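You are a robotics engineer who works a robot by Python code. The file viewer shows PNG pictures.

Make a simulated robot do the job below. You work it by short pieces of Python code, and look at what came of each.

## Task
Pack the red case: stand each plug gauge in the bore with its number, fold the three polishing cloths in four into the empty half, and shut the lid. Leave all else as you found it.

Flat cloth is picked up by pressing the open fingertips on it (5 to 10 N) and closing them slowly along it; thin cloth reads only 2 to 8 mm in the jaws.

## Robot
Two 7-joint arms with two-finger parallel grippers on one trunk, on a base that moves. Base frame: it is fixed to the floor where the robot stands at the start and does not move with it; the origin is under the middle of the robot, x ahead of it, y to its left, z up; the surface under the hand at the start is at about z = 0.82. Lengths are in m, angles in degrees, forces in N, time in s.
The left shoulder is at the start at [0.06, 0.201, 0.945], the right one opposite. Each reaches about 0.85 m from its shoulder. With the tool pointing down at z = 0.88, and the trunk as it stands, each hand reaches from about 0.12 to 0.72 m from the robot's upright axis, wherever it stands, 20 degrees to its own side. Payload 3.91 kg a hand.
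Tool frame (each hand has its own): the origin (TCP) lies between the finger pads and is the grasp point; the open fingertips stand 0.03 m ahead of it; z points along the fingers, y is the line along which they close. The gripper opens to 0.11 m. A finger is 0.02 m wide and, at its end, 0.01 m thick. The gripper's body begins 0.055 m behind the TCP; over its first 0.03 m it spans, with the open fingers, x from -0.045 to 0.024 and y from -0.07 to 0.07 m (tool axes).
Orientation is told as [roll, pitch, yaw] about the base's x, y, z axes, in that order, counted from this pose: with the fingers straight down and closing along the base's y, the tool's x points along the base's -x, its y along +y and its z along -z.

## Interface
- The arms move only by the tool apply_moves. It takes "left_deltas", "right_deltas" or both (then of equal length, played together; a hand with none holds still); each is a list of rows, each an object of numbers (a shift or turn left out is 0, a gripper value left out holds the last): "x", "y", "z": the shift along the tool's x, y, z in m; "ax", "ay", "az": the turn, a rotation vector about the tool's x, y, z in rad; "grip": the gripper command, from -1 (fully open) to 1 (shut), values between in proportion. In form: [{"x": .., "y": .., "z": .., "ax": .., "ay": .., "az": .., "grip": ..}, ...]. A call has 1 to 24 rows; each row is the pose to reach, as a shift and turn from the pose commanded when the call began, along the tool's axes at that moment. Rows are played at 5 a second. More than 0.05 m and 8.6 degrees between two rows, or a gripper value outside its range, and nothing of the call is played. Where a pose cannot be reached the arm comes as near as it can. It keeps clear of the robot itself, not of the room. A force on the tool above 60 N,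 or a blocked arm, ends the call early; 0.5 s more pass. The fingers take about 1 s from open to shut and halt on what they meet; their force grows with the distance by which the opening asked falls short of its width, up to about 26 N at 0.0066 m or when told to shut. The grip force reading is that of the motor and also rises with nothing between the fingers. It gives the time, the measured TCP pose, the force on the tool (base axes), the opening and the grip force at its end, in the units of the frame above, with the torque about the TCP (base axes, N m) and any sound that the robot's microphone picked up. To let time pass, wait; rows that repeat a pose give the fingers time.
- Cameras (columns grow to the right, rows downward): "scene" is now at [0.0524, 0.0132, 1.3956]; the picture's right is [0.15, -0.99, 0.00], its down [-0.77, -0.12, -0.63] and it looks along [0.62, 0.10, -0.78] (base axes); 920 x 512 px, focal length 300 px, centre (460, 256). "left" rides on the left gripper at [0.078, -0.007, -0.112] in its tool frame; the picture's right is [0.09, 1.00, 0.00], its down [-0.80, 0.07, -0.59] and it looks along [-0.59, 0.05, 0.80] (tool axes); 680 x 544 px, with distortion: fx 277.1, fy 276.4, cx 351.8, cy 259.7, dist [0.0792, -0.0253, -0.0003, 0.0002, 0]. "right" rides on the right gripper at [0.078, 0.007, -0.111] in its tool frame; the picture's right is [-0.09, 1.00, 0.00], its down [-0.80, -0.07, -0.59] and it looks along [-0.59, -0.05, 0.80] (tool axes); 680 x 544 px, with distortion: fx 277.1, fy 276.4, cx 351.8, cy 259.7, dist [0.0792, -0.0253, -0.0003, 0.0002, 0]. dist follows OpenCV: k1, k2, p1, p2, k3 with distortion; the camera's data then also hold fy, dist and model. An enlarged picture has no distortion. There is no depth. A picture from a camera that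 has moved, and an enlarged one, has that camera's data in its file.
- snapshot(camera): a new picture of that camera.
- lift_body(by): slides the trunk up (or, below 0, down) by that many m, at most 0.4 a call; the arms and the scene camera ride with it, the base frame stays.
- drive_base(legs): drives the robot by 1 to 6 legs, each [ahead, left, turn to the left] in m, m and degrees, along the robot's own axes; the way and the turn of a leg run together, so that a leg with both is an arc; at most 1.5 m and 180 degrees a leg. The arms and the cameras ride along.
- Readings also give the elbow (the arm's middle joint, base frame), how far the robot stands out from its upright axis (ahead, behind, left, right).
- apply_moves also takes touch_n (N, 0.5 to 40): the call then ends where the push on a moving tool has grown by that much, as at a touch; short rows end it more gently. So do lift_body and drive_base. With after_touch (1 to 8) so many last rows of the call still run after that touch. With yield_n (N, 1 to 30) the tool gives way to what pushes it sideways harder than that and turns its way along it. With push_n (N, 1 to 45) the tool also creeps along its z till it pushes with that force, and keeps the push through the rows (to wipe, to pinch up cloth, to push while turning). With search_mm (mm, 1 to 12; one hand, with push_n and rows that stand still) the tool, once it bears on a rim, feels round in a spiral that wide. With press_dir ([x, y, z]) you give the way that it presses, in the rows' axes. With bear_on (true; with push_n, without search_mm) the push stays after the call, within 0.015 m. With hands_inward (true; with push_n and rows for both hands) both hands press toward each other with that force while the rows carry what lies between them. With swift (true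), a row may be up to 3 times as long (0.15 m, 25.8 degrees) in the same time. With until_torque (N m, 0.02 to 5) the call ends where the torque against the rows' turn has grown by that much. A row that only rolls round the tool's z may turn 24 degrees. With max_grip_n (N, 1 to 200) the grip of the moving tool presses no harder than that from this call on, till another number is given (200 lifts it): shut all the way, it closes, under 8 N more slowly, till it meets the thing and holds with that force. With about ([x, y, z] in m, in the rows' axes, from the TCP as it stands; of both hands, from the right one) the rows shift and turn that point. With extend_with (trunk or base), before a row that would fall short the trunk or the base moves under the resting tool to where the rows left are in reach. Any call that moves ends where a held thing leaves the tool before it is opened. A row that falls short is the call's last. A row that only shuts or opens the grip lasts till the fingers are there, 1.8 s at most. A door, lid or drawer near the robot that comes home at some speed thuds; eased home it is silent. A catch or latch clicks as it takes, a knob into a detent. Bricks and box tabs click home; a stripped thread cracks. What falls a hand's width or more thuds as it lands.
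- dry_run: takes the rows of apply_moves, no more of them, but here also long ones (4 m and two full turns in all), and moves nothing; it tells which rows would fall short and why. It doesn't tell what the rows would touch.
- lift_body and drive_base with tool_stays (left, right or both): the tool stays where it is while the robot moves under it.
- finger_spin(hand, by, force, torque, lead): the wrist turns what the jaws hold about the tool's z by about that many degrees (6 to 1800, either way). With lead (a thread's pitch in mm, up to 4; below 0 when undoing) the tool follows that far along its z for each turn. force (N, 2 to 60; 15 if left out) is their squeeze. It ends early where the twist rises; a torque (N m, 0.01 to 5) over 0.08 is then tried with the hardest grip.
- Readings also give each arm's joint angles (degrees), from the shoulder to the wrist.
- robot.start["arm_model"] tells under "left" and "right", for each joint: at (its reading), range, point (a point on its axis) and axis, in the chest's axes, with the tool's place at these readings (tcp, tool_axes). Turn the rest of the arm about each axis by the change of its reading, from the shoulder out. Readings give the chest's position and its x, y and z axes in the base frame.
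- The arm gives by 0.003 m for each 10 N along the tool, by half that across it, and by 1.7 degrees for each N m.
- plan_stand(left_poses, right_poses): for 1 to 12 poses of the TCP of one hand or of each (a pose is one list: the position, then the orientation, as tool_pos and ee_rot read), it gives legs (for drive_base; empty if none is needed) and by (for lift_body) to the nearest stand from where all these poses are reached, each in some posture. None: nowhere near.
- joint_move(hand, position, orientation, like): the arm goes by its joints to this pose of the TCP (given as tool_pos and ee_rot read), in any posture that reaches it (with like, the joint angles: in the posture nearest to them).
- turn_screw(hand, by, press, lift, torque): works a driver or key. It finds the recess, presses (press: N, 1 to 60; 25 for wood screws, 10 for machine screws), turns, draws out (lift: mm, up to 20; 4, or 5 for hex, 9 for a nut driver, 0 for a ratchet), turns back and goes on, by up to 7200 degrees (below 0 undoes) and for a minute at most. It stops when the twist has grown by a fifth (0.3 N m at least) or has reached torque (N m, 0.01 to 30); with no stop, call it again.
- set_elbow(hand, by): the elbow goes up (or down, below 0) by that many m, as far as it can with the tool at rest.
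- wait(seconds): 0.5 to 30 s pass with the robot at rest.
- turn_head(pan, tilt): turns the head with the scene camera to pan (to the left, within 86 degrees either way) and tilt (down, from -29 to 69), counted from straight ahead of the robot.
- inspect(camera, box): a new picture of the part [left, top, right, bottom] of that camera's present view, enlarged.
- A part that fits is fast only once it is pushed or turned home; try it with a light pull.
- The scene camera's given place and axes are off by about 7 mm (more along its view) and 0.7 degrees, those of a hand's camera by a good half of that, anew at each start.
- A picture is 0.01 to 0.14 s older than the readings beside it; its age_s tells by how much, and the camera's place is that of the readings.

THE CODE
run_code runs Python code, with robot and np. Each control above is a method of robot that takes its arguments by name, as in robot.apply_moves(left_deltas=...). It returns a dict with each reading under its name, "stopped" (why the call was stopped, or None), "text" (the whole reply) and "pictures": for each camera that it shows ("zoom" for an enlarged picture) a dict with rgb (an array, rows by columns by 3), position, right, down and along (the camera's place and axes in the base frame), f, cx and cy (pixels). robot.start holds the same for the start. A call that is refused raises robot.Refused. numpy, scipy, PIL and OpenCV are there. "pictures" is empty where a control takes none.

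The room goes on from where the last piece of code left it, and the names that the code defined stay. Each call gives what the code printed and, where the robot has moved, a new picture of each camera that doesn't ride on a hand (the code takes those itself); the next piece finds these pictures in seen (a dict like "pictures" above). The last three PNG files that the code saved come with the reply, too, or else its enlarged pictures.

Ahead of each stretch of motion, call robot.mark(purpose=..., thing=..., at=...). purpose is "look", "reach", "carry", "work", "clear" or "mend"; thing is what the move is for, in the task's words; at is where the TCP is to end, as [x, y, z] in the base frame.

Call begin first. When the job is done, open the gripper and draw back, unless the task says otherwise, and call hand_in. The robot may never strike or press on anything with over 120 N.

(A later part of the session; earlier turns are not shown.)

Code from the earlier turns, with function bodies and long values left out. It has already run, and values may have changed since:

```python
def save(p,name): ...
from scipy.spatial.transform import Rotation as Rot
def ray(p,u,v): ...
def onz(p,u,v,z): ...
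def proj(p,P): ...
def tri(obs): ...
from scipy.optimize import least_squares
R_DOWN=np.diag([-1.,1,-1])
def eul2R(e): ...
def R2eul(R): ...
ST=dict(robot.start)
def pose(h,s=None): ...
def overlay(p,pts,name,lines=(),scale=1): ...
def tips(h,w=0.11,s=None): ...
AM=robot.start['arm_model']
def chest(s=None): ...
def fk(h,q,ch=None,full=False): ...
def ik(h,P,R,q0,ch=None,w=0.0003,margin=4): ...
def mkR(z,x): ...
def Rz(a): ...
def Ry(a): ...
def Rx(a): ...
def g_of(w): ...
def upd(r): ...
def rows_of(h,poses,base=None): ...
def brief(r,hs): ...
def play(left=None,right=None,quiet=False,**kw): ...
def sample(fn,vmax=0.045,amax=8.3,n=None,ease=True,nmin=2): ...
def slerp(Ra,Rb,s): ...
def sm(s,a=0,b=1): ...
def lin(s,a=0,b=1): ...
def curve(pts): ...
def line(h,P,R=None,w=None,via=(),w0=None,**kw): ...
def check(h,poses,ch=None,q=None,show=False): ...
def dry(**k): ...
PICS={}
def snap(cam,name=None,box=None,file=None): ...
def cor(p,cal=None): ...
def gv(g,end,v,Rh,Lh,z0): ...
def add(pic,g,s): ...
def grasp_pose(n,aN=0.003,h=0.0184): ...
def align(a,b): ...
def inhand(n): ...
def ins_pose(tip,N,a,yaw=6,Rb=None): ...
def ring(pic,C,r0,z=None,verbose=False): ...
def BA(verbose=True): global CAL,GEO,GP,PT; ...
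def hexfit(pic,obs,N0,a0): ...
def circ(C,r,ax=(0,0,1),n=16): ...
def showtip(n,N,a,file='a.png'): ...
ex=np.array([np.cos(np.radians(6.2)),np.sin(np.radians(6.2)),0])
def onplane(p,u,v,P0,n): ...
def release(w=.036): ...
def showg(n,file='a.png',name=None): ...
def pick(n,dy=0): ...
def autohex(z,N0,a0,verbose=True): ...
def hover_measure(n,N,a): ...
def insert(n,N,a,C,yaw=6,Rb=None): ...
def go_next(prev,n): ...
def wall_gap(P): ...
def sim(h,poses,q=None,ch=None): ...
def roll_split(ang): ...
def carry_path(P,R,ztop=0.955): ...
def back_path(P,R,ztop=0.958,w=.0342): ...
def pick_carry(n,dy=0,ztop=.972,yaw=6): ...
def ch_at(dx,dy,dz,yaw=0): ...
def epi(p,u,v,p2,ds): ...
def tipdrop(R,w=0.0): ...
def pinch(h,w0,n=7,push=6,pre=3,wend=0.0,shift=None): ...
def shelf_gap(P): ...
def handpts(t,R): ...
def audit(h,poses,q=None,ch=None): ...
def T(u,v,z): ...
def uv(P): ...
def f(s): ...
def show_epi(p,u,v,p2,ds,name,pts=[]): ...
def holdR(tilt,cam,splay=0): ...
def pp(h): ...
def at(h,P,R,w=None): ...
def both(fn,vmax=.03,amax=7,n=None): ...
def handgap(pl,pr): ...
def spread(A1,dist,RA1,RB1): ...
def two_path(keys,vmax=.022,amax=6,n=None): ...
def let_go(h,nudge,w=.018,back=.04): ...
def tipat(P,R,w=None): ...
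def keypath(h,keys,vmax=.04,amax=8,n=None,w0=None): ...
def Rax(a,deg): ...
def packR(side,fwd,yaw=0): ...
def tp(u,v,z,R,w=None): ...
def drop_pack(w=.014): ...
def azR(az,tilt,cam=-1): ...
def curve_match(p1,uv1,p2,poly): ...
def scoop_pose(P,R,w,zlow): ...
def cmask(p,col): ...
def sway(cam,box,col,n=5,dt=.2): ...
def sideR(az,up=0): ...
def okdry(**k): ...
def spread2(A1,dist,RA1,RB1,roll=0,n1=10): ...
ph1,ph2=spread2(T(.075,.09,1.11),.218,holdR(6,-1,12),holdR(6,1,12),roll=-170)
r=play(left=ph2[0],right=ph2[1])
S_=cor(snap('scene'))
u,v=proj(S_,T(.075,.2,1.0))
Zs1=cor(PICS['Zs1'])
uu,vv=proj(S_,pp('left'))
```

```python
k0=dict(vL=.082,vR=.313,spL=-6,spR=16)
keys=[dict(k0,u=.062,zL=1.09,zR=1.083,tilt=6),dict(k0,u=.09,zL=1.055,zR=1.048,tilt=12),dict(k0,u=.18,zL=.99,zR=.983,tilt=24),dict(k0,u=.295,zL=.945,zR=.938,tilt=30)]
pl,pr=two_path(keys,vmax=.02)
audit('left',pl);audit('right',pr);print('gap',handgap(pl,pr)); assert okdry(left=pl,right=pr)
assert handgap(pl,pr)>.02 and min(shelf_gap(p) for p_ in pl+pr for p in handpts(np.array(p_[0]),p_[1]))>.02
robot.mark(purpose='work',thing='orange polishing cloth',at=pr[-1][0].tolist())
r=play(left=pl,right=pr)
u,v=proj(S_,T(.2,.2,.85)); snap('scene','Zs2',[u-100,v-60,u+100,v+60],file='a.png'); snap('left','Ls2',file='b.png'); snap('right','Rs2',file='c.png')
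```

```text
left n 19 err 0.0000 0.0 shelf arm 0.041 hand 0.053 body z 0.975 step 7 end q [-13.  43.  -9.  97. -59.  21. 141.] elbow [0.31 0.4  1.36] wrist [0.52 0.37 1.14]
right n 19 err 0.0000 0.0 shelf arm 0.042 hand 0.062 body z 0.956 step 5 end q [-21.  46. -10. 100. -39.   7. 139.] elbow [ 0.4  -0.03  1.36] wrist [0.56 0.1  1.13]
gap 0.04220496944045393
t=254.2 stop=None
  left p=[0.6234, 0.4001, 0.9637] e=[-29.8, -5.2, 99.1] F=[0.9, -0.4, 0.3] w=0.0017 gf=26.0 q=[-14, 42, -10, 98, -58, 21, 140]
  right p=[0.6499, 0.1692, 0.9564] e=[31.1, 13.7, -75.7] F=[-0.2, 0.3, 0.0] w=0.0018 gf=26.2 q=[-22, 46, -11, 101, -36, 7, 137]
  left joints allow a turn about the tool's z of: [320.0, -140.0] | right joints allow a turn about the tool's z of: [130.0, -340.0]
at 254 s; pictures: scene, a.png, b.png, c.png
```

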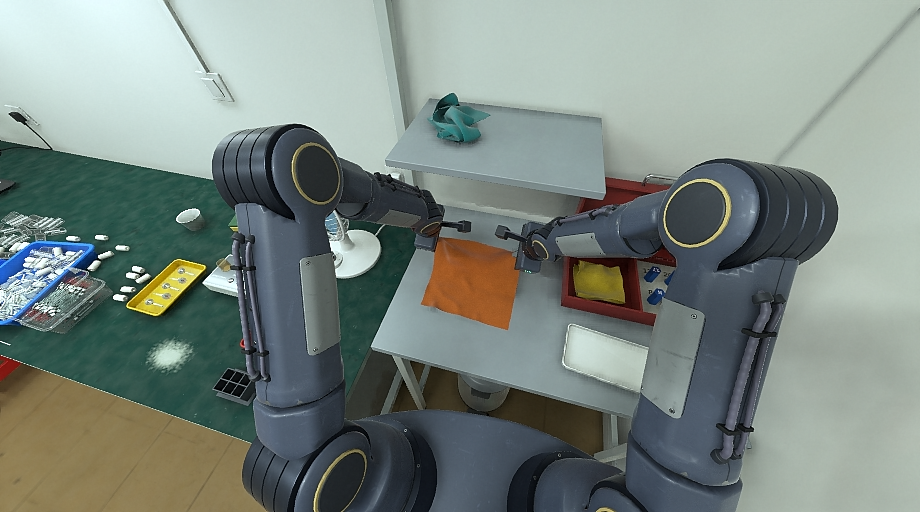

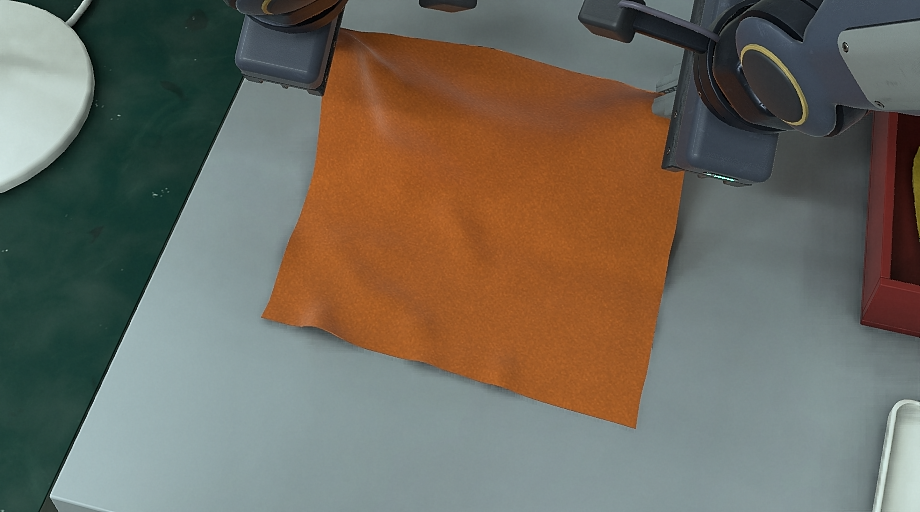

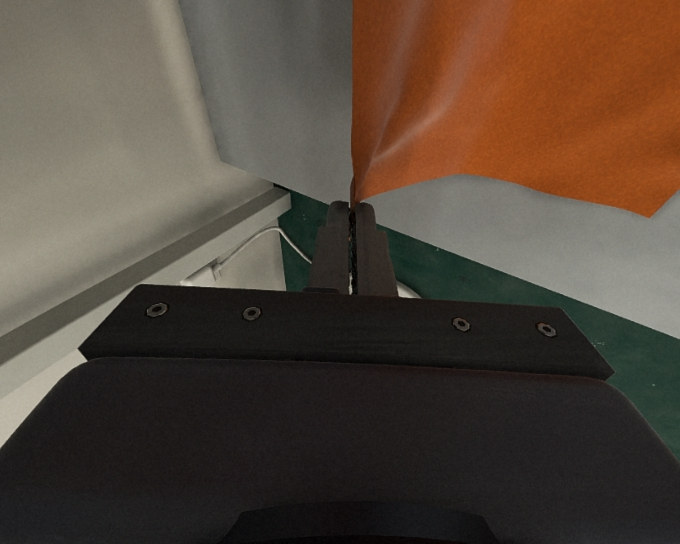

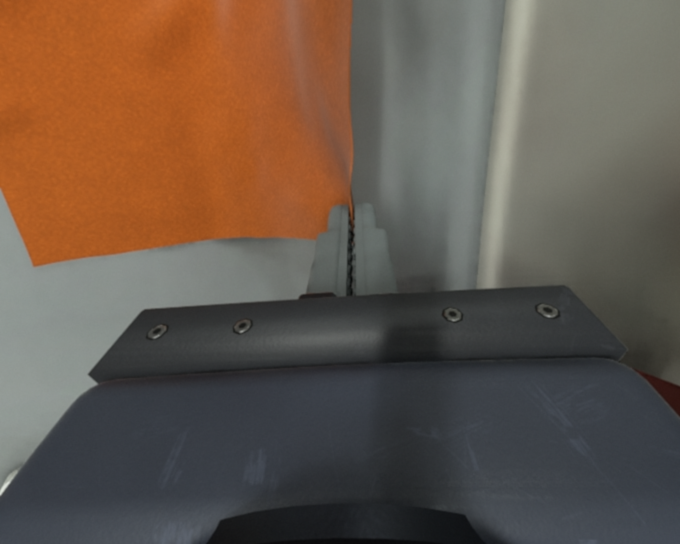

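```python
Zs2=cor(PICS['Zs2']);Ls2=cor(PICS['Ls2']);Rs2=cor(PICS['Rs2'])
D_,e=tri([(Zs2,262,318),(Ls2,650,217)]); print('D',uv(D_),e); C_,e=tri([(Zs2,636,429),(Rs2,34,266)]); print('C',uv(C_),e)
print(uv(onz(Zs2,262,318,.823)),uv(onz(Ls2,650,217,.823)),uv(onz(Zs2,636,429,.823)),uv(onz(Rs2,34,266,.823)))
print('sides',uv(onz(Ls2,550,194,.823)),uv(onz(Rs2,150,249,.823)),uv(onz(Zs2,665,285,.823)),uv(onz(Zs2,290,240,.823)))
print(uv(pp('left')),uv(pp('right')))
```

```text
D [0.1442 0.081  0.8175] [array([0.6, 0.3]), array([-0.6,  0.7])]
C [0.1289 0.3299 0.8176] [array([-0.5,  0. ]), array([0.2, 0.3])]
[0.1416 0.0821 0.823 ] [0.1464 0.0836 0.823 ] [0.1264 0.3299 0.823 ] [0.131  0.3285 0.823 ]
sides [0.201  0.0814 0.823 ] [0.1892 0.3304 0.823 ] [0.2323 0.3324 0.823 ] [0.2034 0.0804 0.823 ]
[0.2951 0.0837 0.9438] [0.2953 0.3127 0.9389]
at 254 s; pictures: none, as the robot has not moved
```

```python
k0=dict(spL=0,spR=12)
keys=[dict(k0,u=.245,vL=.083,vR=.315,zL=.922,zR=.92,tilt=33,du=-.004),dict(k0,u=.185,vL=.084,vR=.316,zL=.876,zR=.876,tilt=37,du=-.008),dict(k0,u=.151,vL=.085,vR=.317,zL=.841,zR=.843,tilt=40,du=-.011)]
pl,pr=two_path(keys,vmax=.018)
audit('left',pl);audit('right',pr);print('gap',handgap(pl,pr),[p[0][2]-tipdrop(p[1]) for p in(pl[-1],pr[-1])]); assert okdry(left=pl,right=pr) and handgap(pl,pr)>.02
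robot.mark(purpose='work',thing='orange polishing cloth',at=pr[-1][0].tolist())
r=play(left=pl,right=pr)
snap('scene','Zs6',[u-100,v-60,u+100,v+60],file='a.png'); snap('left','Ls6',file='b.png'); snap('right','Rs6',file='c.png')
```

```text
left n 12 err 0.0001 0.1 shelf arm 0.051 hand 0.062 body z 0.856 step 10 end q [-38.  70. -51. 131. -23. -49. 128.] elbow [0.37 0.23 1.29] wrist [0.35 0.37 1.02]
right n 12 err 0.0001 0.0 shelf arm 0.053 hand 0.070 body z 0.848 step 7 end q [-62.  75. -40. 131.  -2. -40. 142.] elbow [0.28 0.19 1.3 ] wrist [0.37 0.09 1.01]
gap 0.04159623312003091 [np.float64(0.8311381756303613), np.float64(0.8302436847689646)]
t=258.6 stop=None
  left p=[0.4763, 0.3849, 0.8581] e=[-40.0, 0.4, 96.2] F=[0.4, -0.5, 0.4] w=0.0017 gf=26.0 q=[-26, 59, -37, 131, -14, -44, 107]
  right p=[0.4934, 0.1484, 0.8588] e=[40.7, 9.1, -75.8] F=[0.0, 0.7, 0.3] w=0.0018 gf=26.7 q=[-65, 77, -44, 131, -6, -41, 148]
  left joints allow a turn about the tool's z of: [0.0, -220.0] | right joints allow a turn about the tool's z of: [180.0, 0.0]
at 259 s; pictures: scene, a.png, b.png, c.png
```

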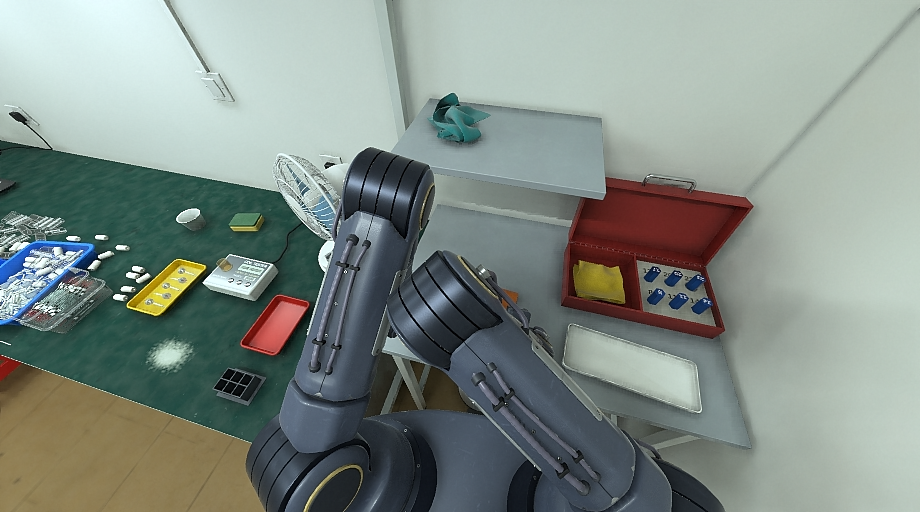

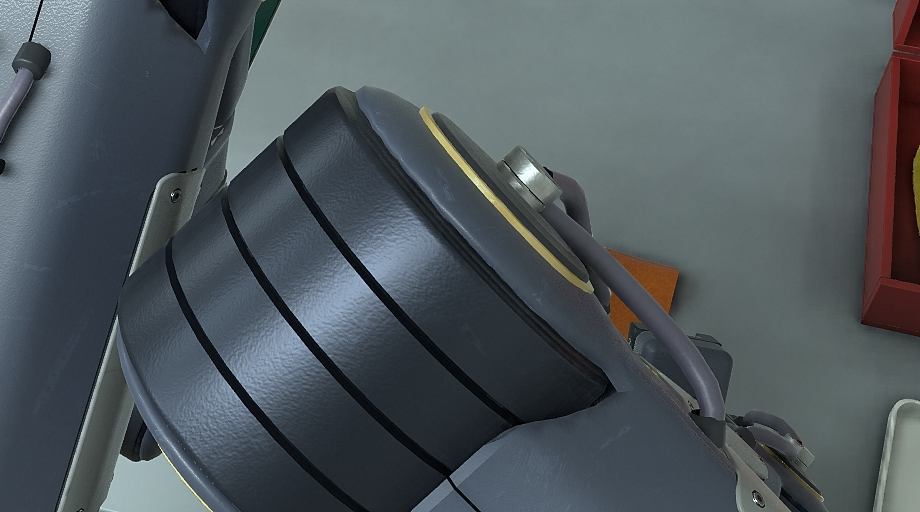

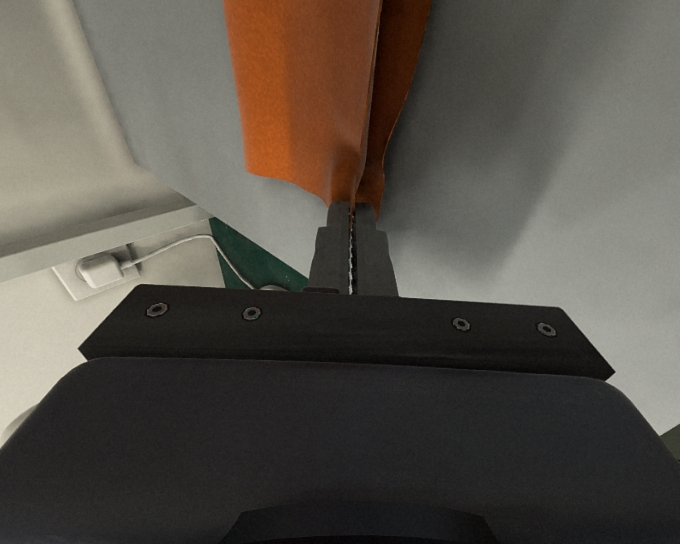

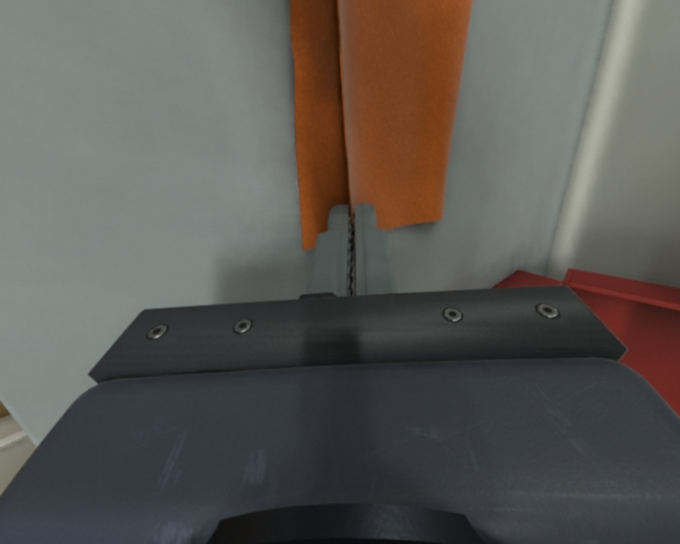

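```python
print(ST['left_elbow'],ST['right_elbow'],np.linalg.norm(np.array(ST['left_elbow'])-ST['right_elbow']))
def armgap(ql,qr,ch=None):
    A=fk('left',ql,ch,True)[2][[1,3,5]];B_=fk('right',qr,ch,True)[2][[1,3,5]]
    f=lambda X:np.concatenate([np.linspace(X[0],X[1],12),np.linspace(X[1],X[2],12)])
    return np.linalg.norm(f(A)[:,None]-f(B_)[None],axis=2).min()
print('axis gap',armgap(ST['left_joint angles'],ST['right_joint angles']))
Ls6=cor(PICS['Ls6']);Rs6=cor(PICS['Rs6']);Zs6=cor(PICS['Zs6'])
print('fold R',uv(tri([(Zs6,679,270),(Rs6,442,220)])[0]),'fold L',uv(onz(Ls6,246,173,.826)))
print('C',uv(onz(Rs6,304,251,.823)),'D',uv(onz(Ls6,378,220,.823)),'lowR',uv(onz(Rs6,290,5,.823)),'lowL',uv(onz(Ls6,431,5,.823)),uv(onz(Ls6,384,160,.823)))
for z in(.83,.84,.85): print(z,'topL',uv(onz(Ls6,381,5,z))[:2],'topR',uv(onz(Rs6,338,5,z))[:2])
snap('left',None,[230,120,450,260],file='a.png'); snap('right',None,[260,130,480,280],file='b.png')
```

```text
[0.364, 0.313, 1.322] [0.266, 0.203, 1.286] 0.151657508881031
axis gap 0.11608709694227269
fold R [0.2404 0.3396 0.8306] fold L [0.2693 0.0766 0.826 ]
C [0.1197 0.3303 0.823 ] D [0.1443 0.0858 0.823 ] lowR [0.132  0.2234 0.823 ] lowL [0.1374 0.1743 0.823 ] [0.1466 0.1187 0.823 ]
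0.83 topL [0.1541 0.1734] topR [0.1518 0.2226]
0.84 topL [0.1469 0.1723] topR [0.1439 0.2266]
0.85 topL [0.1396 0.1711] topR [0.136  0.2305]
at 259 s; pictures: a.png, b.png
```

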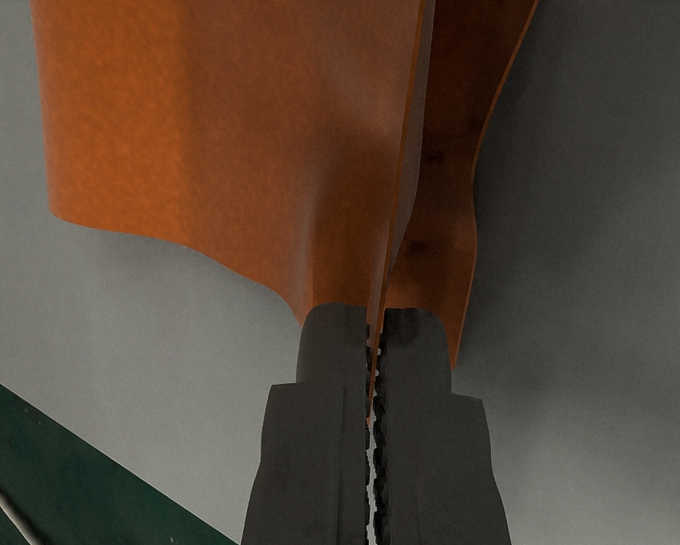

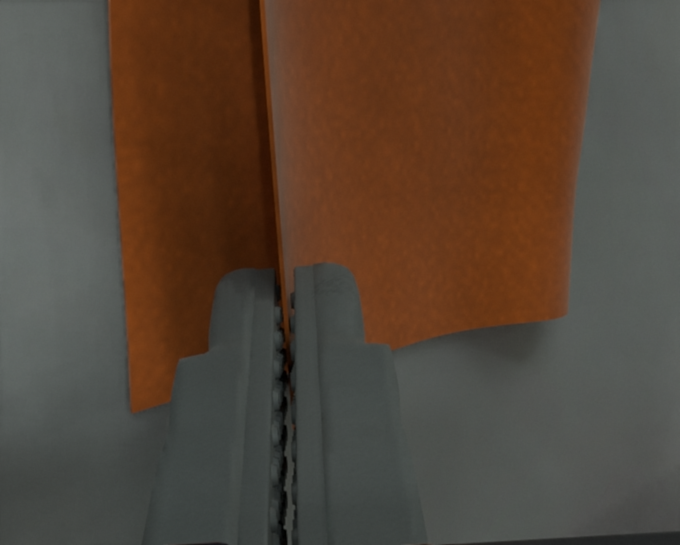

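```python
def ik_elbow(h,P,R,q0,E,ch=None,we=3):
    rg=np.array(AM[h]['range']); lo=rg[:,0]+4; hi=rg[:,1]-4; q0=np.clip(np.array(q0,float),lo+.01,hi-.01)
    def f(q):
        p,r,pts=fk(h,q,ch,True); return np.r_[(p-P)*100,Rot.from_matrix(r@R.T).as_rotvec()*20,(pts[3]-E)*we*.1,(q-q0)*1e-4]
    return least_squares(f,q0,bounds=(lo,hi)).x
for h,sg in(('right',-1),('left',1)):
    q=np.array(ST[h+'_joint angles'],float); P,R=fk(h,q)
    for i in range(9):
        pts=fk(h,q,None,True)[2]; print(h,np.round(q),pts[3]); ax=pts[5]-pts[1]; ax/=np.linalg.norm(ax)
        c=[pts[1]+Rax(ax,d)@(pts[3]-pts[1]) for d in(10,-10)]; E=c[0] if h=='right' else c[1]
        q=ik_elbow(h,P,R,q,E)
```

```text
right [-65.  77. -44. 131.  -6. -41. 148.] [0.2662 0.2032 1.2854]
right [-58.  72. -37. 131.   1. -41. 134.] [0.3025 0.1749 1.306 ]
right [-50.  67. -29. 131.   9. -42. 120.] [0.3386 0.1422 1.3192]
right [-42.  64. -21. 131.  15. -44. 107.] [0.3735 0.1062 1.3245]
right [-33.  61. -12. 131.  21. -47.  94.] [0.4062 0.0678 1.3217]
right [-23.  60.  -2. 131.  25. -50.  83.] [0.4356 0.0282 1.311 ]
right [-13.  61.   8. 131.  28. -54.  72.] [ 0.461  -0.0115  1.2926]
right [ -3.  62.  17. 131.  30. -59.  63.] [ 0.4816 -0.0502  1.2671]
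right [  6.  66.  26. 131.  31. -64.  54.] [ 0.4967 -0.0865  1.2351]
left [-26.  59. -37. 131. -14. -44. 107.] [0.3646 0.313  1.3218]
left [-18.  54. -28. 131.  -8. -42.  93.] [0.3564 0.3623 1.3276]
left [ -8.  51. -17. 131.  -0. -42.  79.] [0.3451 0.4113 1.3254]
left [  3.  49.  -5. 131.   7. -42.  66.] [0.331  0.4584 1.3152]
left [ 14.  50.   7. 131.  13. -44.  52.] [0.3145 0.5024 1.2975]
left [ 25.  52.  19. 131.  19. -46.  40.] [0.2961 0.5421 1.2726]
left [ 35.  55.  30. 131.  23. -50.  28.] [0.2763 0.5763 1.2412]
left [ 43.  60.  39. 131.  27. -54.  17.] [0.2556 0.6039 1.2041]
left [ 50.  66.  47. 131.  29. -58.   7.] [0.2347 0.6241 1.1625]
at 259 s; pictures: none, as the robot has not moved
```

```python
import inspect as _ins
p=snap('scene','s0',file='s0.png'); snap('left','l0',file='l0.png'); snap('right','r0',file='r0.png')
print(uv(pp('left')),uv(pp('right')))
```

```text
[0.1507 0.0854 0.8405] [0.1406 0.3178 0.8431]
at 259 s; pictures: s0.png, l0.png, r0.png
```

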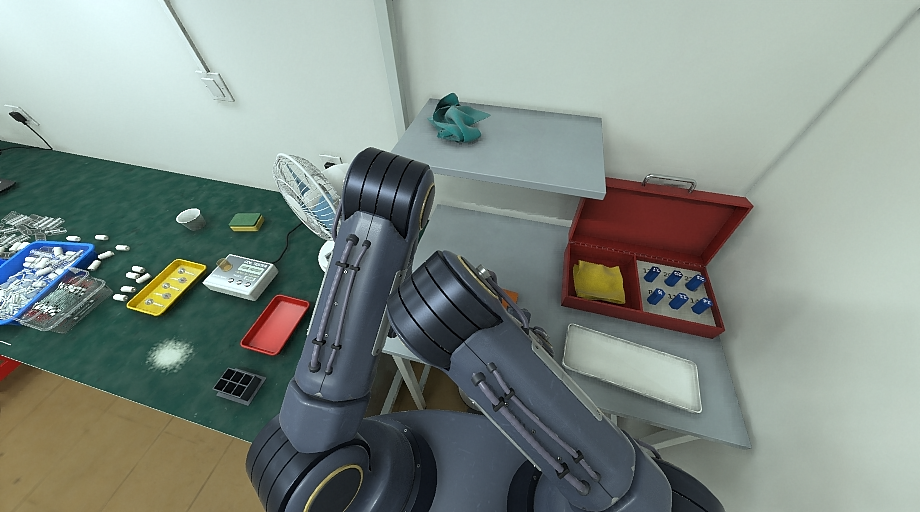

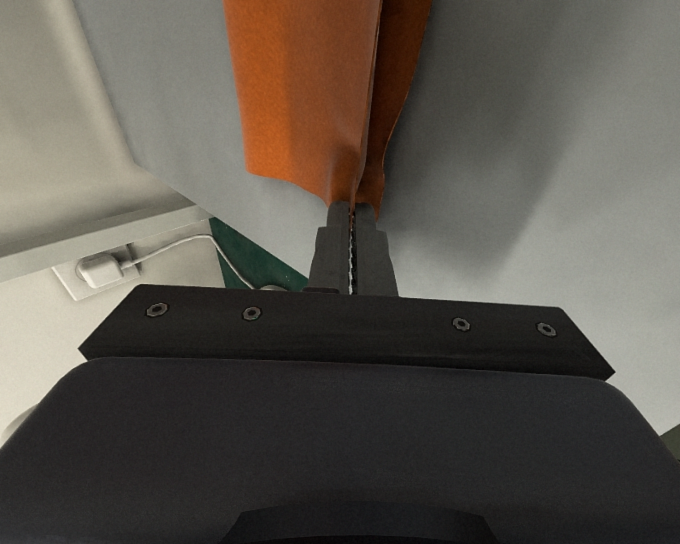

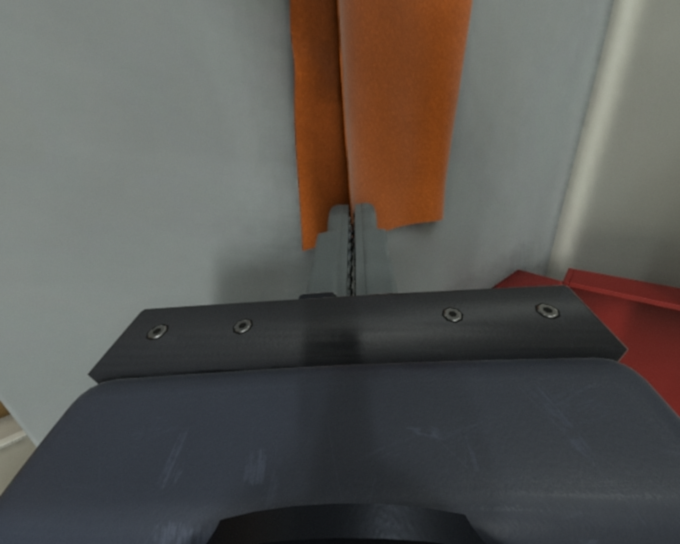

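```python
robot.mark(purpose='clear',thing='orange polishing cloth',at=[float(x) for x in pose('right')[0]])
r=upd(robot.set_elbow(hand='right',by=0.04)); print(r['text'][:900])
print(ST['left_elbow'],ST['right_elbow'],armgap(ST['left_joint angles'],ST['right_joint angles']))
Ls=let_go('left',np.zeros(3)); Rs=let_go('right',-ex*.007)
oL=audit('left',Ls); oR=audit('right',Rs); print([round(armgap(a[0],b[0]),3) for a,b in zip(oL,oR)]); print(okdry(left=Ls,right=Rs))
```

```text
time: 259.7
left_tool_pos: [0.4764, 0.3847, 0.8583]
left_ee_rot: [-40.0, 0.4, 96.2]
left_ft_force: [0.2, -0.5, 0.3]
left_torque: [0.06, 0.07, 0.04]
left_width: 0.0017
left_finger_force: 26.3
left_joint angles: [-26.4, 58.7, -37.2, 131.3, -14.1, -43.9, 106.6]
left_elbow: [0.364, 0.313, 1.322]
right_tool_pos: [0.4932, 0.149, 0.8588]
right_ee_rot: [40.7, 9.1, -75.7]
right_ft_force: [-0.1, 0.6, 0.1]
right_torque: [-0.06, 0.02, -0.06]
right_width: 0.0018
right_finger_force: 25.9
right_joint angles: [-48.0, 65.9, -26.8, 131.1, 10.9, -42.1, 116.1]
right_elbow: [0.348, 0.131, 1.322]
trunk travel left (down, up): [-0.558, 0.032]
robot x, y, heading: [0.084, 0.109, 12.0]
stands out: [0.47, 0.29, 0.3, 0.3]
chest position: [0.0827, 0.1099, 1.113]
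chest axes: [[0.9785, 0.2064, -0.0019], [-0.2064, 0.9785, -0.0004], [0.0018, 0.0008, 1.0]]
head pan, tilt: [8.8, 51.0]
[0.364, 0.313, 1.322] [0.348, 0.131, 1.322] 0.18193672866217886
left n 5 err 0.0000 0.0 shelf arm 0.209 hand 0.225 body z 0.855 step 6 end q [-31.  48. -41. 138. -16. -40. 105.] elbow [0.32 0.32 1.37] wrist [0.32 0.37 1.06]
right n 5 err 0.0000 0.0 shelf arm 0.235 hand 0.237 body z 0.848 step 5 end q [-55.  57. -29. 139.  14. -39. 115.] elbow [0.31 0.11 1.37] wrist [0.34 0.08 1.06]
[np.float64(0.18), np.float64(0.183), np.float64(0.184), np.float64(0.192), np.float64(0.211)]
True
at 260 s; pictures: scene
```

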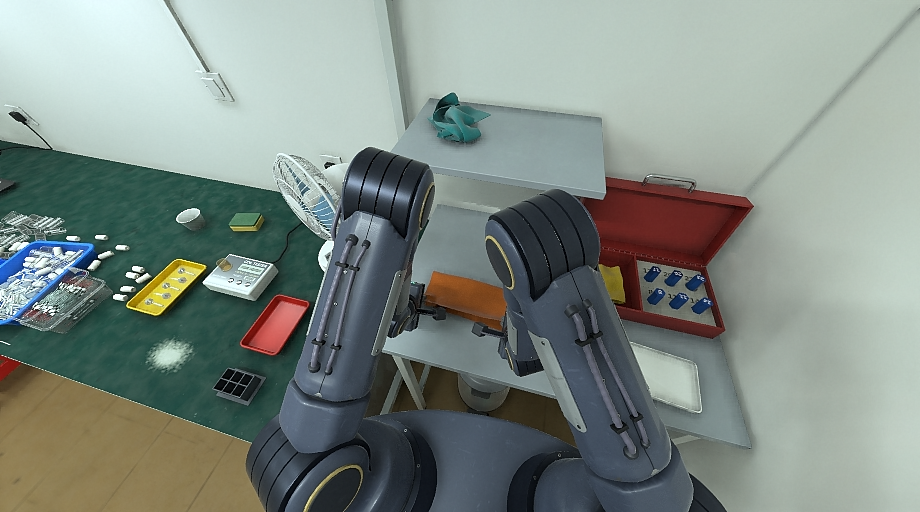

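```python
robot.mark(purpose='clear',thing='orange polishing cloth',at=[float(x) for x in Rs[-1][0]])
r=play(left=Ls,right=Rs)
print(ST['left_elbow'],ST['right_elbow'],armgap(ST['left_joint angles'],ST['right_joint angles']))
snap('left','l0',file='l0.png'); snap('right','r0',file='r0.png'); snap('scene','z0',[390,240,560,360],file='z0.png')
```

```text
t=261.3 stop=None
  left p=[0.4505, 0.3817, 0.9031] e=[-40.4, 0.3, 96.2] F=[0.4, -0.1, 0.1] w=0.0176 gf=0.0 q=[-31, 48, -40, 139, -15, -41, 104]
  right p=[0.4622, 0.1371, 0.9036] e=[40.6, 9.1, -75.7] F=[0.2, 0.7, -0.5] w=0.0178 gf=0.1 q=[-54, 56, -28, 139, 14, -40, 114]
  left joints allow a turn about the tool's z of: [50.0, -220.0] | right joints allow a turn about the tool's z of: [180.0, -120.0]
[0.319, 0.32, 1.368] [0.311, 0.105, 1.368] 0.21530201404234736
at 261 s; pictures: scene, l0.png, r0.png, z0.png
```

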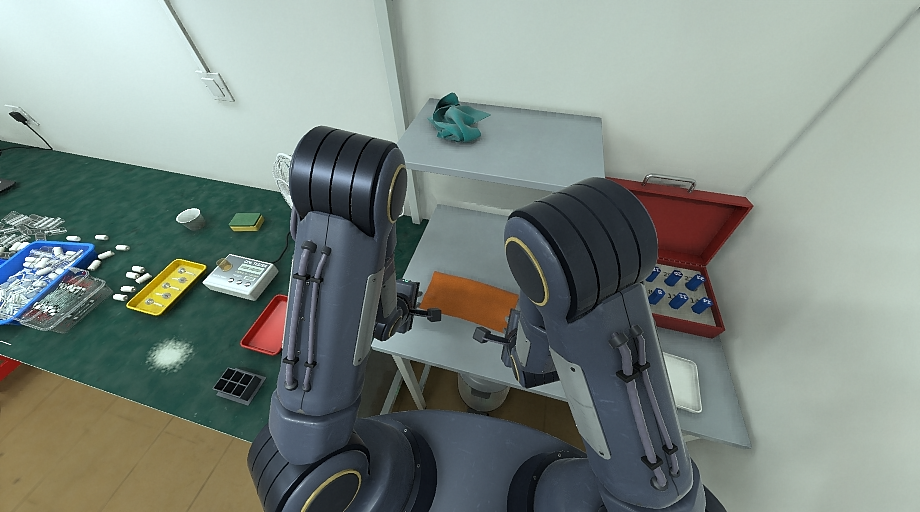

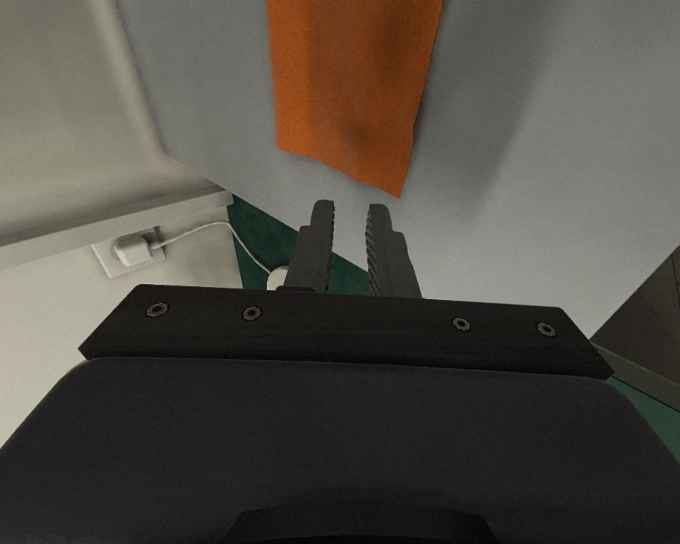

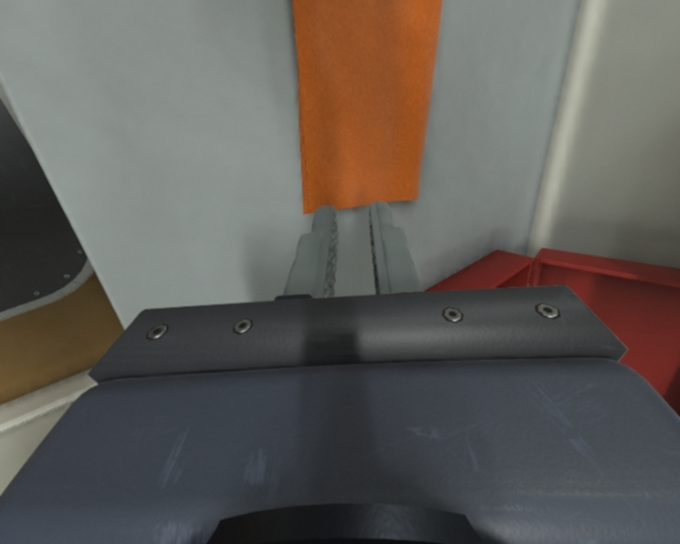

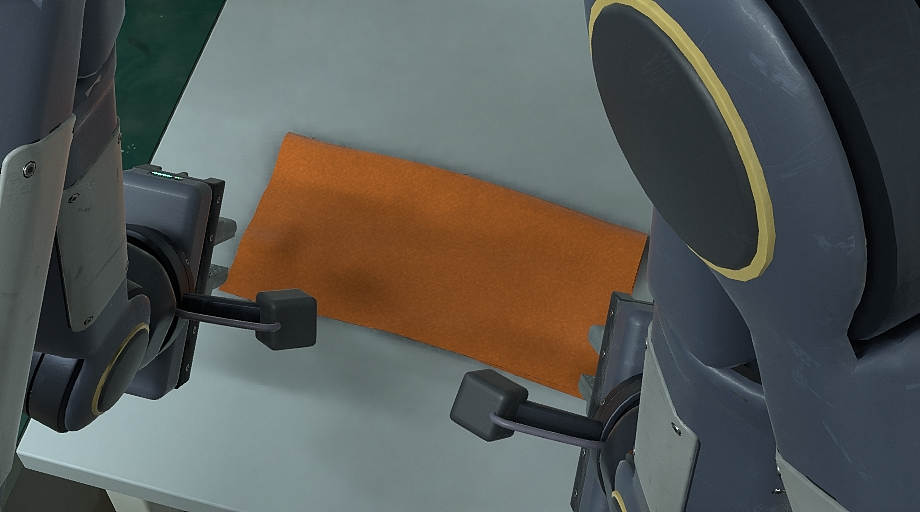

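```python
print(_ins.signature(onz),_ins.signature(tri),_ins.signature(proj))
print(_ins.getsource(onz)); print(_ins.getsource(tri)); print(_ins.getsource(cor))
z0=PICS['z0']
for nm,px in dict(FL=(288,132),FR=(649,237),NL=(220,291),NR=(590,400)).items():
    print(nm,uv(onz(z0,px,.826)))
for nm,px in dict(FL=(276,149),NL=(402,197)).items(): print('l',nm,uv(onz(PICS['l0'],px,.826)))
for nm,px in dict(FR=(416,200),NR=(304,213)).items(): print('r',nm,uv(onz(PICS['r0'],px,.826)))
```

```text
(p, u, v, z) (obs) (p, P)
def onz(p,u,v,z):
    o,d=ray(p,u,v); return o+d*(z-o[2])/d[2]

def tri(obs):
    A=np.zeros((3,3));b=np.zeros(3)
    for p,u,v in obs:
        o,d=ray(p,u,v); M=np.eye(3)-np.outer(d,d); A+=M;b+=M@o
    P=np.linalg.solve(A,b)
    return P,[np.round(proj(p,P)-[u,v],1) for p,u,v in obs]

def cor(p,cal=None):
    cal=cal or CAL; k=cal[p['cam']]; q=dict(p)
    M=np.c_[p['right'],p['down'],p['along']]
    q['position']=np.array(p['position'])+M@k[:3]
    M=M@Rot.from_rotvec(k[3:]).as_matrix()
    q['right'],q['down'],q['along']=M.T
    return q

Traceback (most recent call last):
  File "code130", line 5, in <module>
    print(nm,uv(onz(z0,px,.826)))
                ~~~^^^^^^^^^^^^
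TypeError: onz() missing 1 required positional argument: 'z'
at 261 s; pictures: none, as the robot has not moved
```

```python
z0=cor(PICS['z0']); l0=cor(PICS['l0']); r0=cor(PICS['r0'])
for nm,px in dict(FL=(288,132),FR=(649,237),NL=(220,291),NR=(590,400)).items():
    print(nm,uv(onz(z0,*px,.826)))
for nm,px in dict(FL=(276,149),NL=(402,197)).items(): print('l',nm,uv(onz(l0,*px,.826)))
for nm,px in dict(FR=(416,200),NR=(304,213)).items(): print('r',nm,uv(onz(r0,*px,.826)))
snap('left','l1',[240,60,460,230],file='l1.png'); snap('right','r1',[260,80,460,240],file='r1.png')
```

```text
FL [0.258  0.0858 0.826 ]
FR [0.2364 0.3432 0.826 ]
NL [0.1269 0.082  0.826 ]
NR [0.1132 0.3242 0.826 ]
l FL [0.265  0.0833 0.826 ]
l NL [0.1284 0.0847 0.826 ]
r FR [0.2362 0.3431 0.826 ]
r NR [0.1133 0.3285 0.826 ]
at 261 s; pictures: l1.png, r1.png
```

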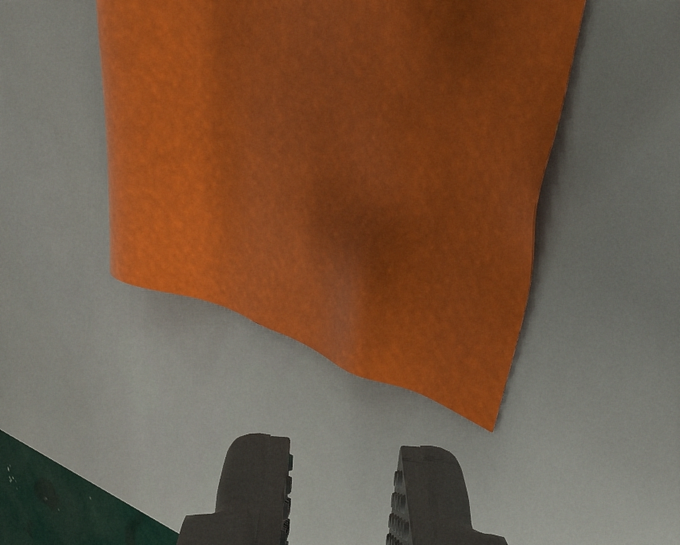

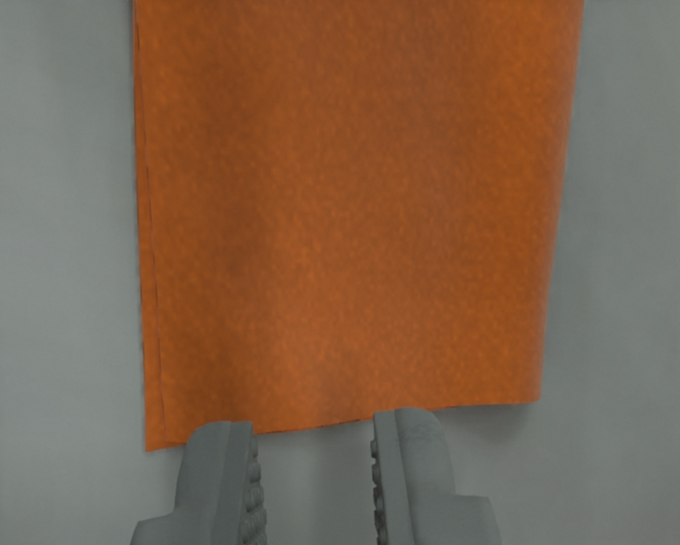

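```python
snap('scene','zt',[400,85,520,152],file='z0.png'); snap('scene','zc',[540,170,770,340],file='z1.png')
print(AM['left']['range'],AM['right']['range'])
print([k for k in PICS])
```

```text
[[-129.0, 129.0], [-84.0, 118.0], [-147.0, 147.0], [2.0, 152.0], [-164.0, 164.0], [-115.0, 115.0], [-172.0, 172.0]] [[-129.0, 129.0], [-84.0, 118.0], [-147.0, 147.0], [2.0, 152.0], [-164.0, 164.0], [-115.0, 115.0], [-172.0, 172.0]]
['S0', 'L0', 'R0', 'Z0', 'zr0', 'zl0', 'zs0', 'Zcase0', 'Zshelf0', 'Zyel0', 'R1', 'Zcase1', 'L1', 'S1', 'zr1a', 'zr1b', 'zl1', 'zr2', 'zr3', 'Zcase2', 'R4', 'zr4', 'Zcase4', 'zr4b', 'zr5', 'L5', 'Zcase5', 'zr6', 'S6', 'Zleft', 'Zfan', 'zr7', 'R7', 'S8', 'Zshelf8', 'Zyel9', 'zl9', 'Ztray9', 'Zg', 'Zfan9', 'zl10', 'Zyel10', 'R10', 'zr10', 'zl10b', 'R11', 'L11', 'Zh1', 'Zh1b', 'zrh1', 'zlh1', 'Zh2', 'Lh2', 'zrh2', 'zlh2', 'zrh3', 'Zh3', 'zlh3', 'Zs1', 'Ls1', 'Rs1', 'Zs1a', 'zls1', 'zrs1', 'Zs2', 'Ls2', 'Rs2', 'zls2', 'Zs2a', 'Zs3', 'Ls3', 'Rs3', 'zrs3', 'zls3', 'Zs3b', 'Zs4', 'Ls4', 'Rs4', 'zls4', 'Zs4a', 'Zs5', 'Ls5', 'Rs5', 'Zs5a', 'Zs6', 'Ls6', 'Rs6', 'Zs7', 'Ls7', 'Rs7', 'zls8', 'Zs8', 'Zs9', 'Ls9', 'Rs9', 'Zs10', 'zrs10', 'Ls10', 'Zs10b', 'Rs10', 'Zs11', 'Rs11', 'Zs12', 'Rs12', 'Ls12', 'zls12', 'zrs12', 'Zc1', 'Rc1', 'Lc1', 'zrc1', 'Zc2', 'Rc2', 'Zc3', 'Rc3', 'Zteal', 'Zor', 'S20', 'Zteal20', 'Zor20', 'L20', 'zlo1', 'Lo1', 'zlo2', 'Zo3', 'zlo4', 'Zo4', 'zlo5', 'Zo5', 'zlo6', 'zlo7', 'Rh2', 'zrh4', 'Zh4', 's0', 'l0', 'r0', 'z0', 'l1', 'r1', 'zt', 'zc']
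at 261 s; pictures: z0.png, z1.png
```

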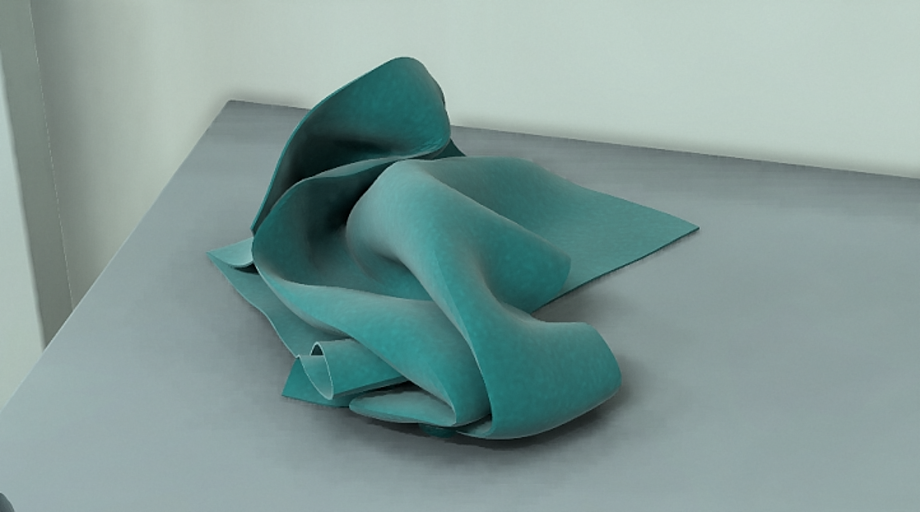

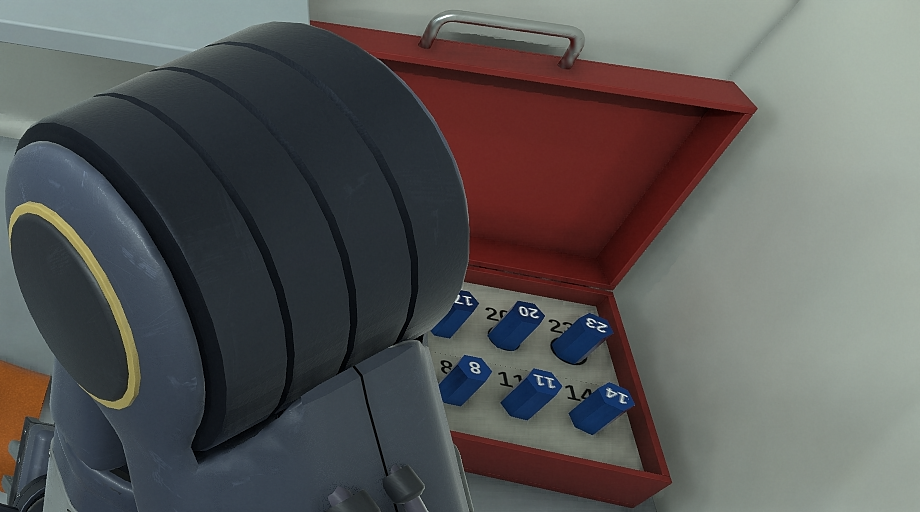

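```python
RC=Rz(1.9)@R_DOWN
cu,cv=.180,.2095
kR=[(T(.135,.29,.925),slerp(pose('right')[1],RC,.45),.035),(T(.172,.225,.905),slerp(pose('right')[1],RC,.92),.046),(T(cu,cv,.880),RC,.046),(T(cu,cv,.861),RC,.046)]
kL=[(T(.10,.03,.98),holdR(42,-1),.02),(T(.13,.0,1.12),holdR(48,-1),.025),(T(.19,.01,1.26),holdR(50,-1),.03),(T(.24,.03,1.31),holdR(50,-1),.03)]
PR=keypath('right',kR,vmax=.03,amax=8); PL=keypath('left',kL,vmax=.04,amax=8)
print(len(PR),len(PL)); n=max(len(PR),len(PL)); PR=keypath('right',kR,n=n); PL=keypath('left',kL,n=n)
oL=audit('left',PL); oR=audit('right',PR)
print([round(float(armgap(a[0],b[0])),3) for a,b in zip(oL,oR)],handgap(PL,PR))
for a in oL: print(np.round(a[0]),np.round(a[3][3],2),np.round(a[3][5],2))
print(okdry(left=PL,right=PR))
```

```text
13 13
left n 13 err 0.0005 0.3 shelf arm 0.249 hand 0.080 body z 0.916 step 12 end q [-43.   6. -35.  87. -19.  41.  94.] elbow [0.11 0.41 1.44] wrist [0.42 0.43 1.44]
right n 13 err 0.0000 0.0 shelf arm 0.069 hand 0.130 body z 0.901 step 8 end q [-30.  67.  -2.  81. -23.  44.  58.] elbow [0.42 0.08 1.29] wrist [0.53 0.27 1.07]
[0.245, 0.295, 0.342, 0.355, 0.364, 0.37, 0.368, 0.366, 0.365, 0.364, 0.364, 0.366, 0.372] 0.06921372020399122
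[-29.  43. -42. 140. -19. -38. 103.] [0.3  0.34 1.38] [0.31 0.38 1.08]
[-28.  33. -45. 140. -26. -32. 102.] [0.25 0.37 1.41] [0.3  0.41 1.1 ]
[-30.  22. -48. 139. -31. -23. 101.] [0.19 0.39 1.43] [0.3  0.42 1.14]
[-32.  12. -49. 137. -32. -13.  99.] [0.14 0.41 1.44] [0.3  0.44 1.17]
[-39.   4. -52. 134. -31.  -4.  95.] [0.09 0.42 1.43] [0.3  0.45 1.2 ]
[-34.  -3. -43. 130. -43.   5. 107.] [0.06 0.44 1.43] [0.31 0.45 1.24]
[-36.  -6. -40. 126. -43.  13. 108.] [0.04 0.45 1.42] [0.31 0.45 1.27]
[-39.  -8. -38. 120. -39.  21. 106.] [0.03 0.45 1.42] [0.32 0.45 1.31]
[-41.  -8. -37. 114. -36.  27. 103.] [0.04 0.45 1.42] [0.34 0.45 1.34]
[-43.  -6. -36. 107. -32.  32. 101.] [0.05 0.45 1.42] [0.35 0.45 1.37]
[-44.  -2. -36.  99. -27.  36.  98.] [0.07 0.44 1.43] [0.38 0.45 1.41]
[-43.   4. -35.  91. -21.  39.  95.] [0.09 0.42 1.44] [0.4  0.44 1.43]
[-43.   6. -35.  87. -19.  41.  94.] [0.11 0.41 1.44] [0.42 0.43 1.44]
True
at 261 s; pictures: scene
```

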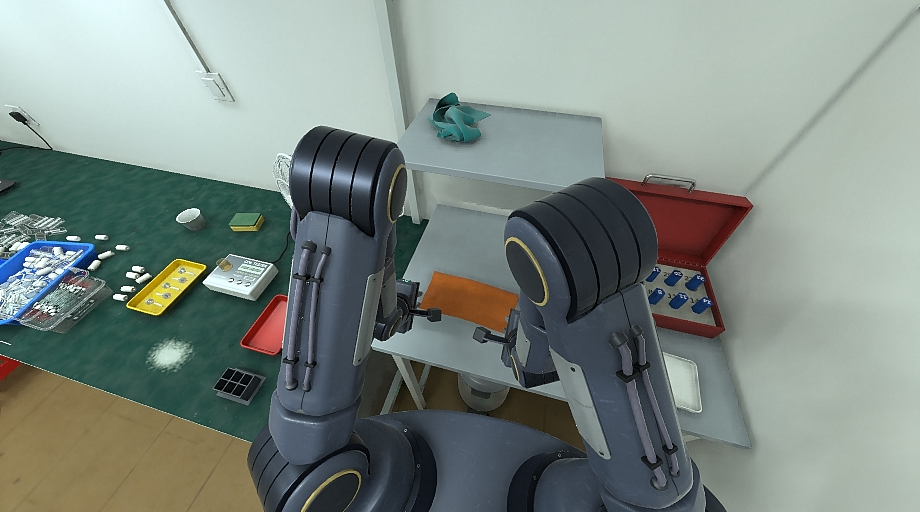

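```python
robot.mark(purpose='reach',thing='orange polishing cloth',at=[float(x) for x in PR[-1][0]])
r=play(left=PL,right=PR)
print(ST['left_elbow'],ST['right_elbow'],armgap(ST['left_joint angles'],ST['right_joint angles']),uv(pose('right')[0]))
snap('left','lt1',file='l0.png'); snap('right','r0',file='r0.png')
```

```text
t=265.6 stop=None
  left p=[0.5756, 0.4508, 1.3102] e=[-49.5, -0.2, 96.4] F=[0.4, -0.3, 0.3] w=0.0307 gf=0.1 q=[-76, 20, -85, 86, 15, 41, 70]
  right p=[0.534, 0.266, 0.8608] e=[-0.2, 0.1, 1.8] F=[0.3, -0.2, -0.1] w=0.0468 gf=0.2 q=[-29, 67, 1, 82, -26, 45, 60]
  left joints allow a turn about the tool's z of: [260.0, -130.0] | right joints allow a turn about the tool's z of: [170.0, -250.0]
[0.124, 0.327, 1.451] [0.429, 0.073, 1.289] 0.3707891104532046 [0.1804 0.2097 0.8608]
at 266 s; pictures: scene, l0.png, r0.png
```

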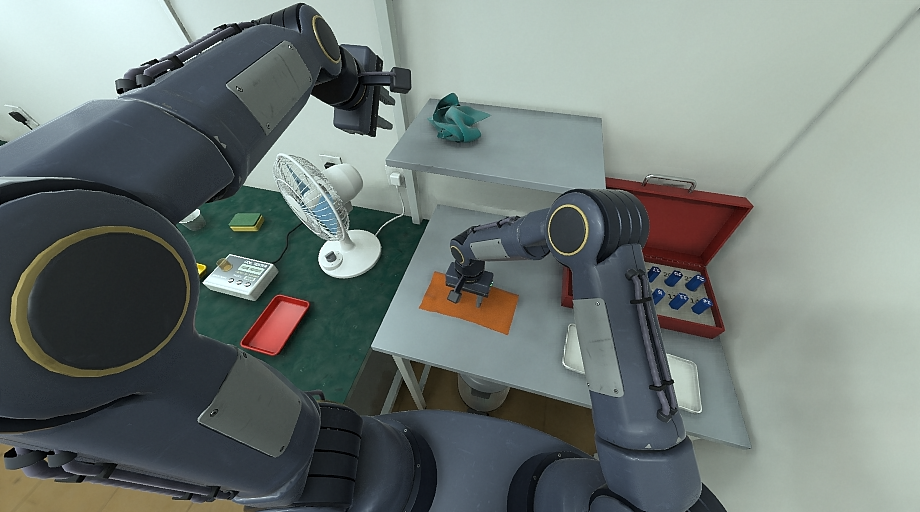

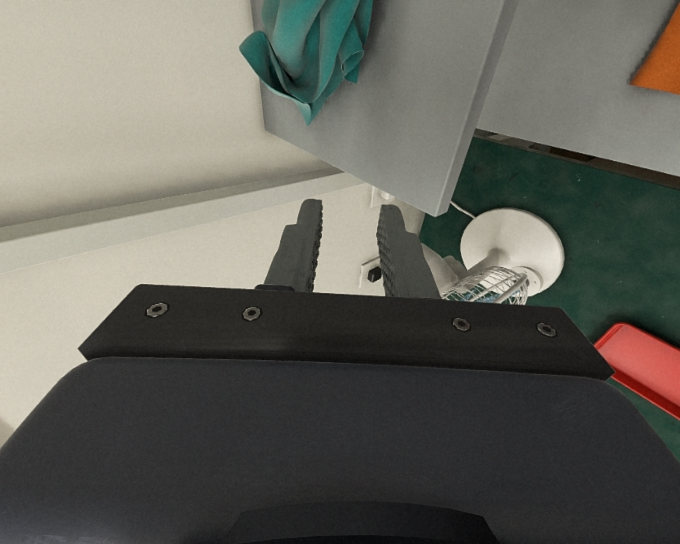

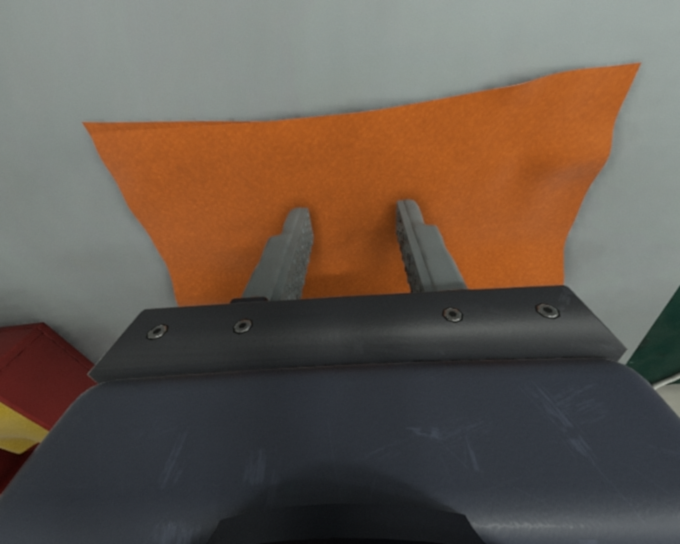

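```python
r0=cor(PICS['r0']); t,R=pose('right')
A=onz(r0,83,123,.822);B=onz(r0,639,63,.824)
print(R.T@(A-t),R.T@(B-t))
robot.mark(purpose='work',thing='orange polishing cloth',at=[float(t[0]),float(t[1]),.851])
r=pinch('right',.046,n=7,push=8,pre=3)
snap('right','r0',file='r0.png')
```

```text
[ 0.0554 -0.1235  0.0393] [0.0584 0.1226 0.0365]
t=269.9 stop=None
  right p=[0.5342, 0.267, 0.8507] e=[0.1, -0.2, 1.7] F=[0.6, -0.4, 9.0] w=0.0018 gf=25.9 q=[-28, 68, 0, 81, -26, 43, 60]
  right joints allow a turn about the tool's z of: [160.0, -250.0]
at 270 s; pictures: scene, r0.png
```

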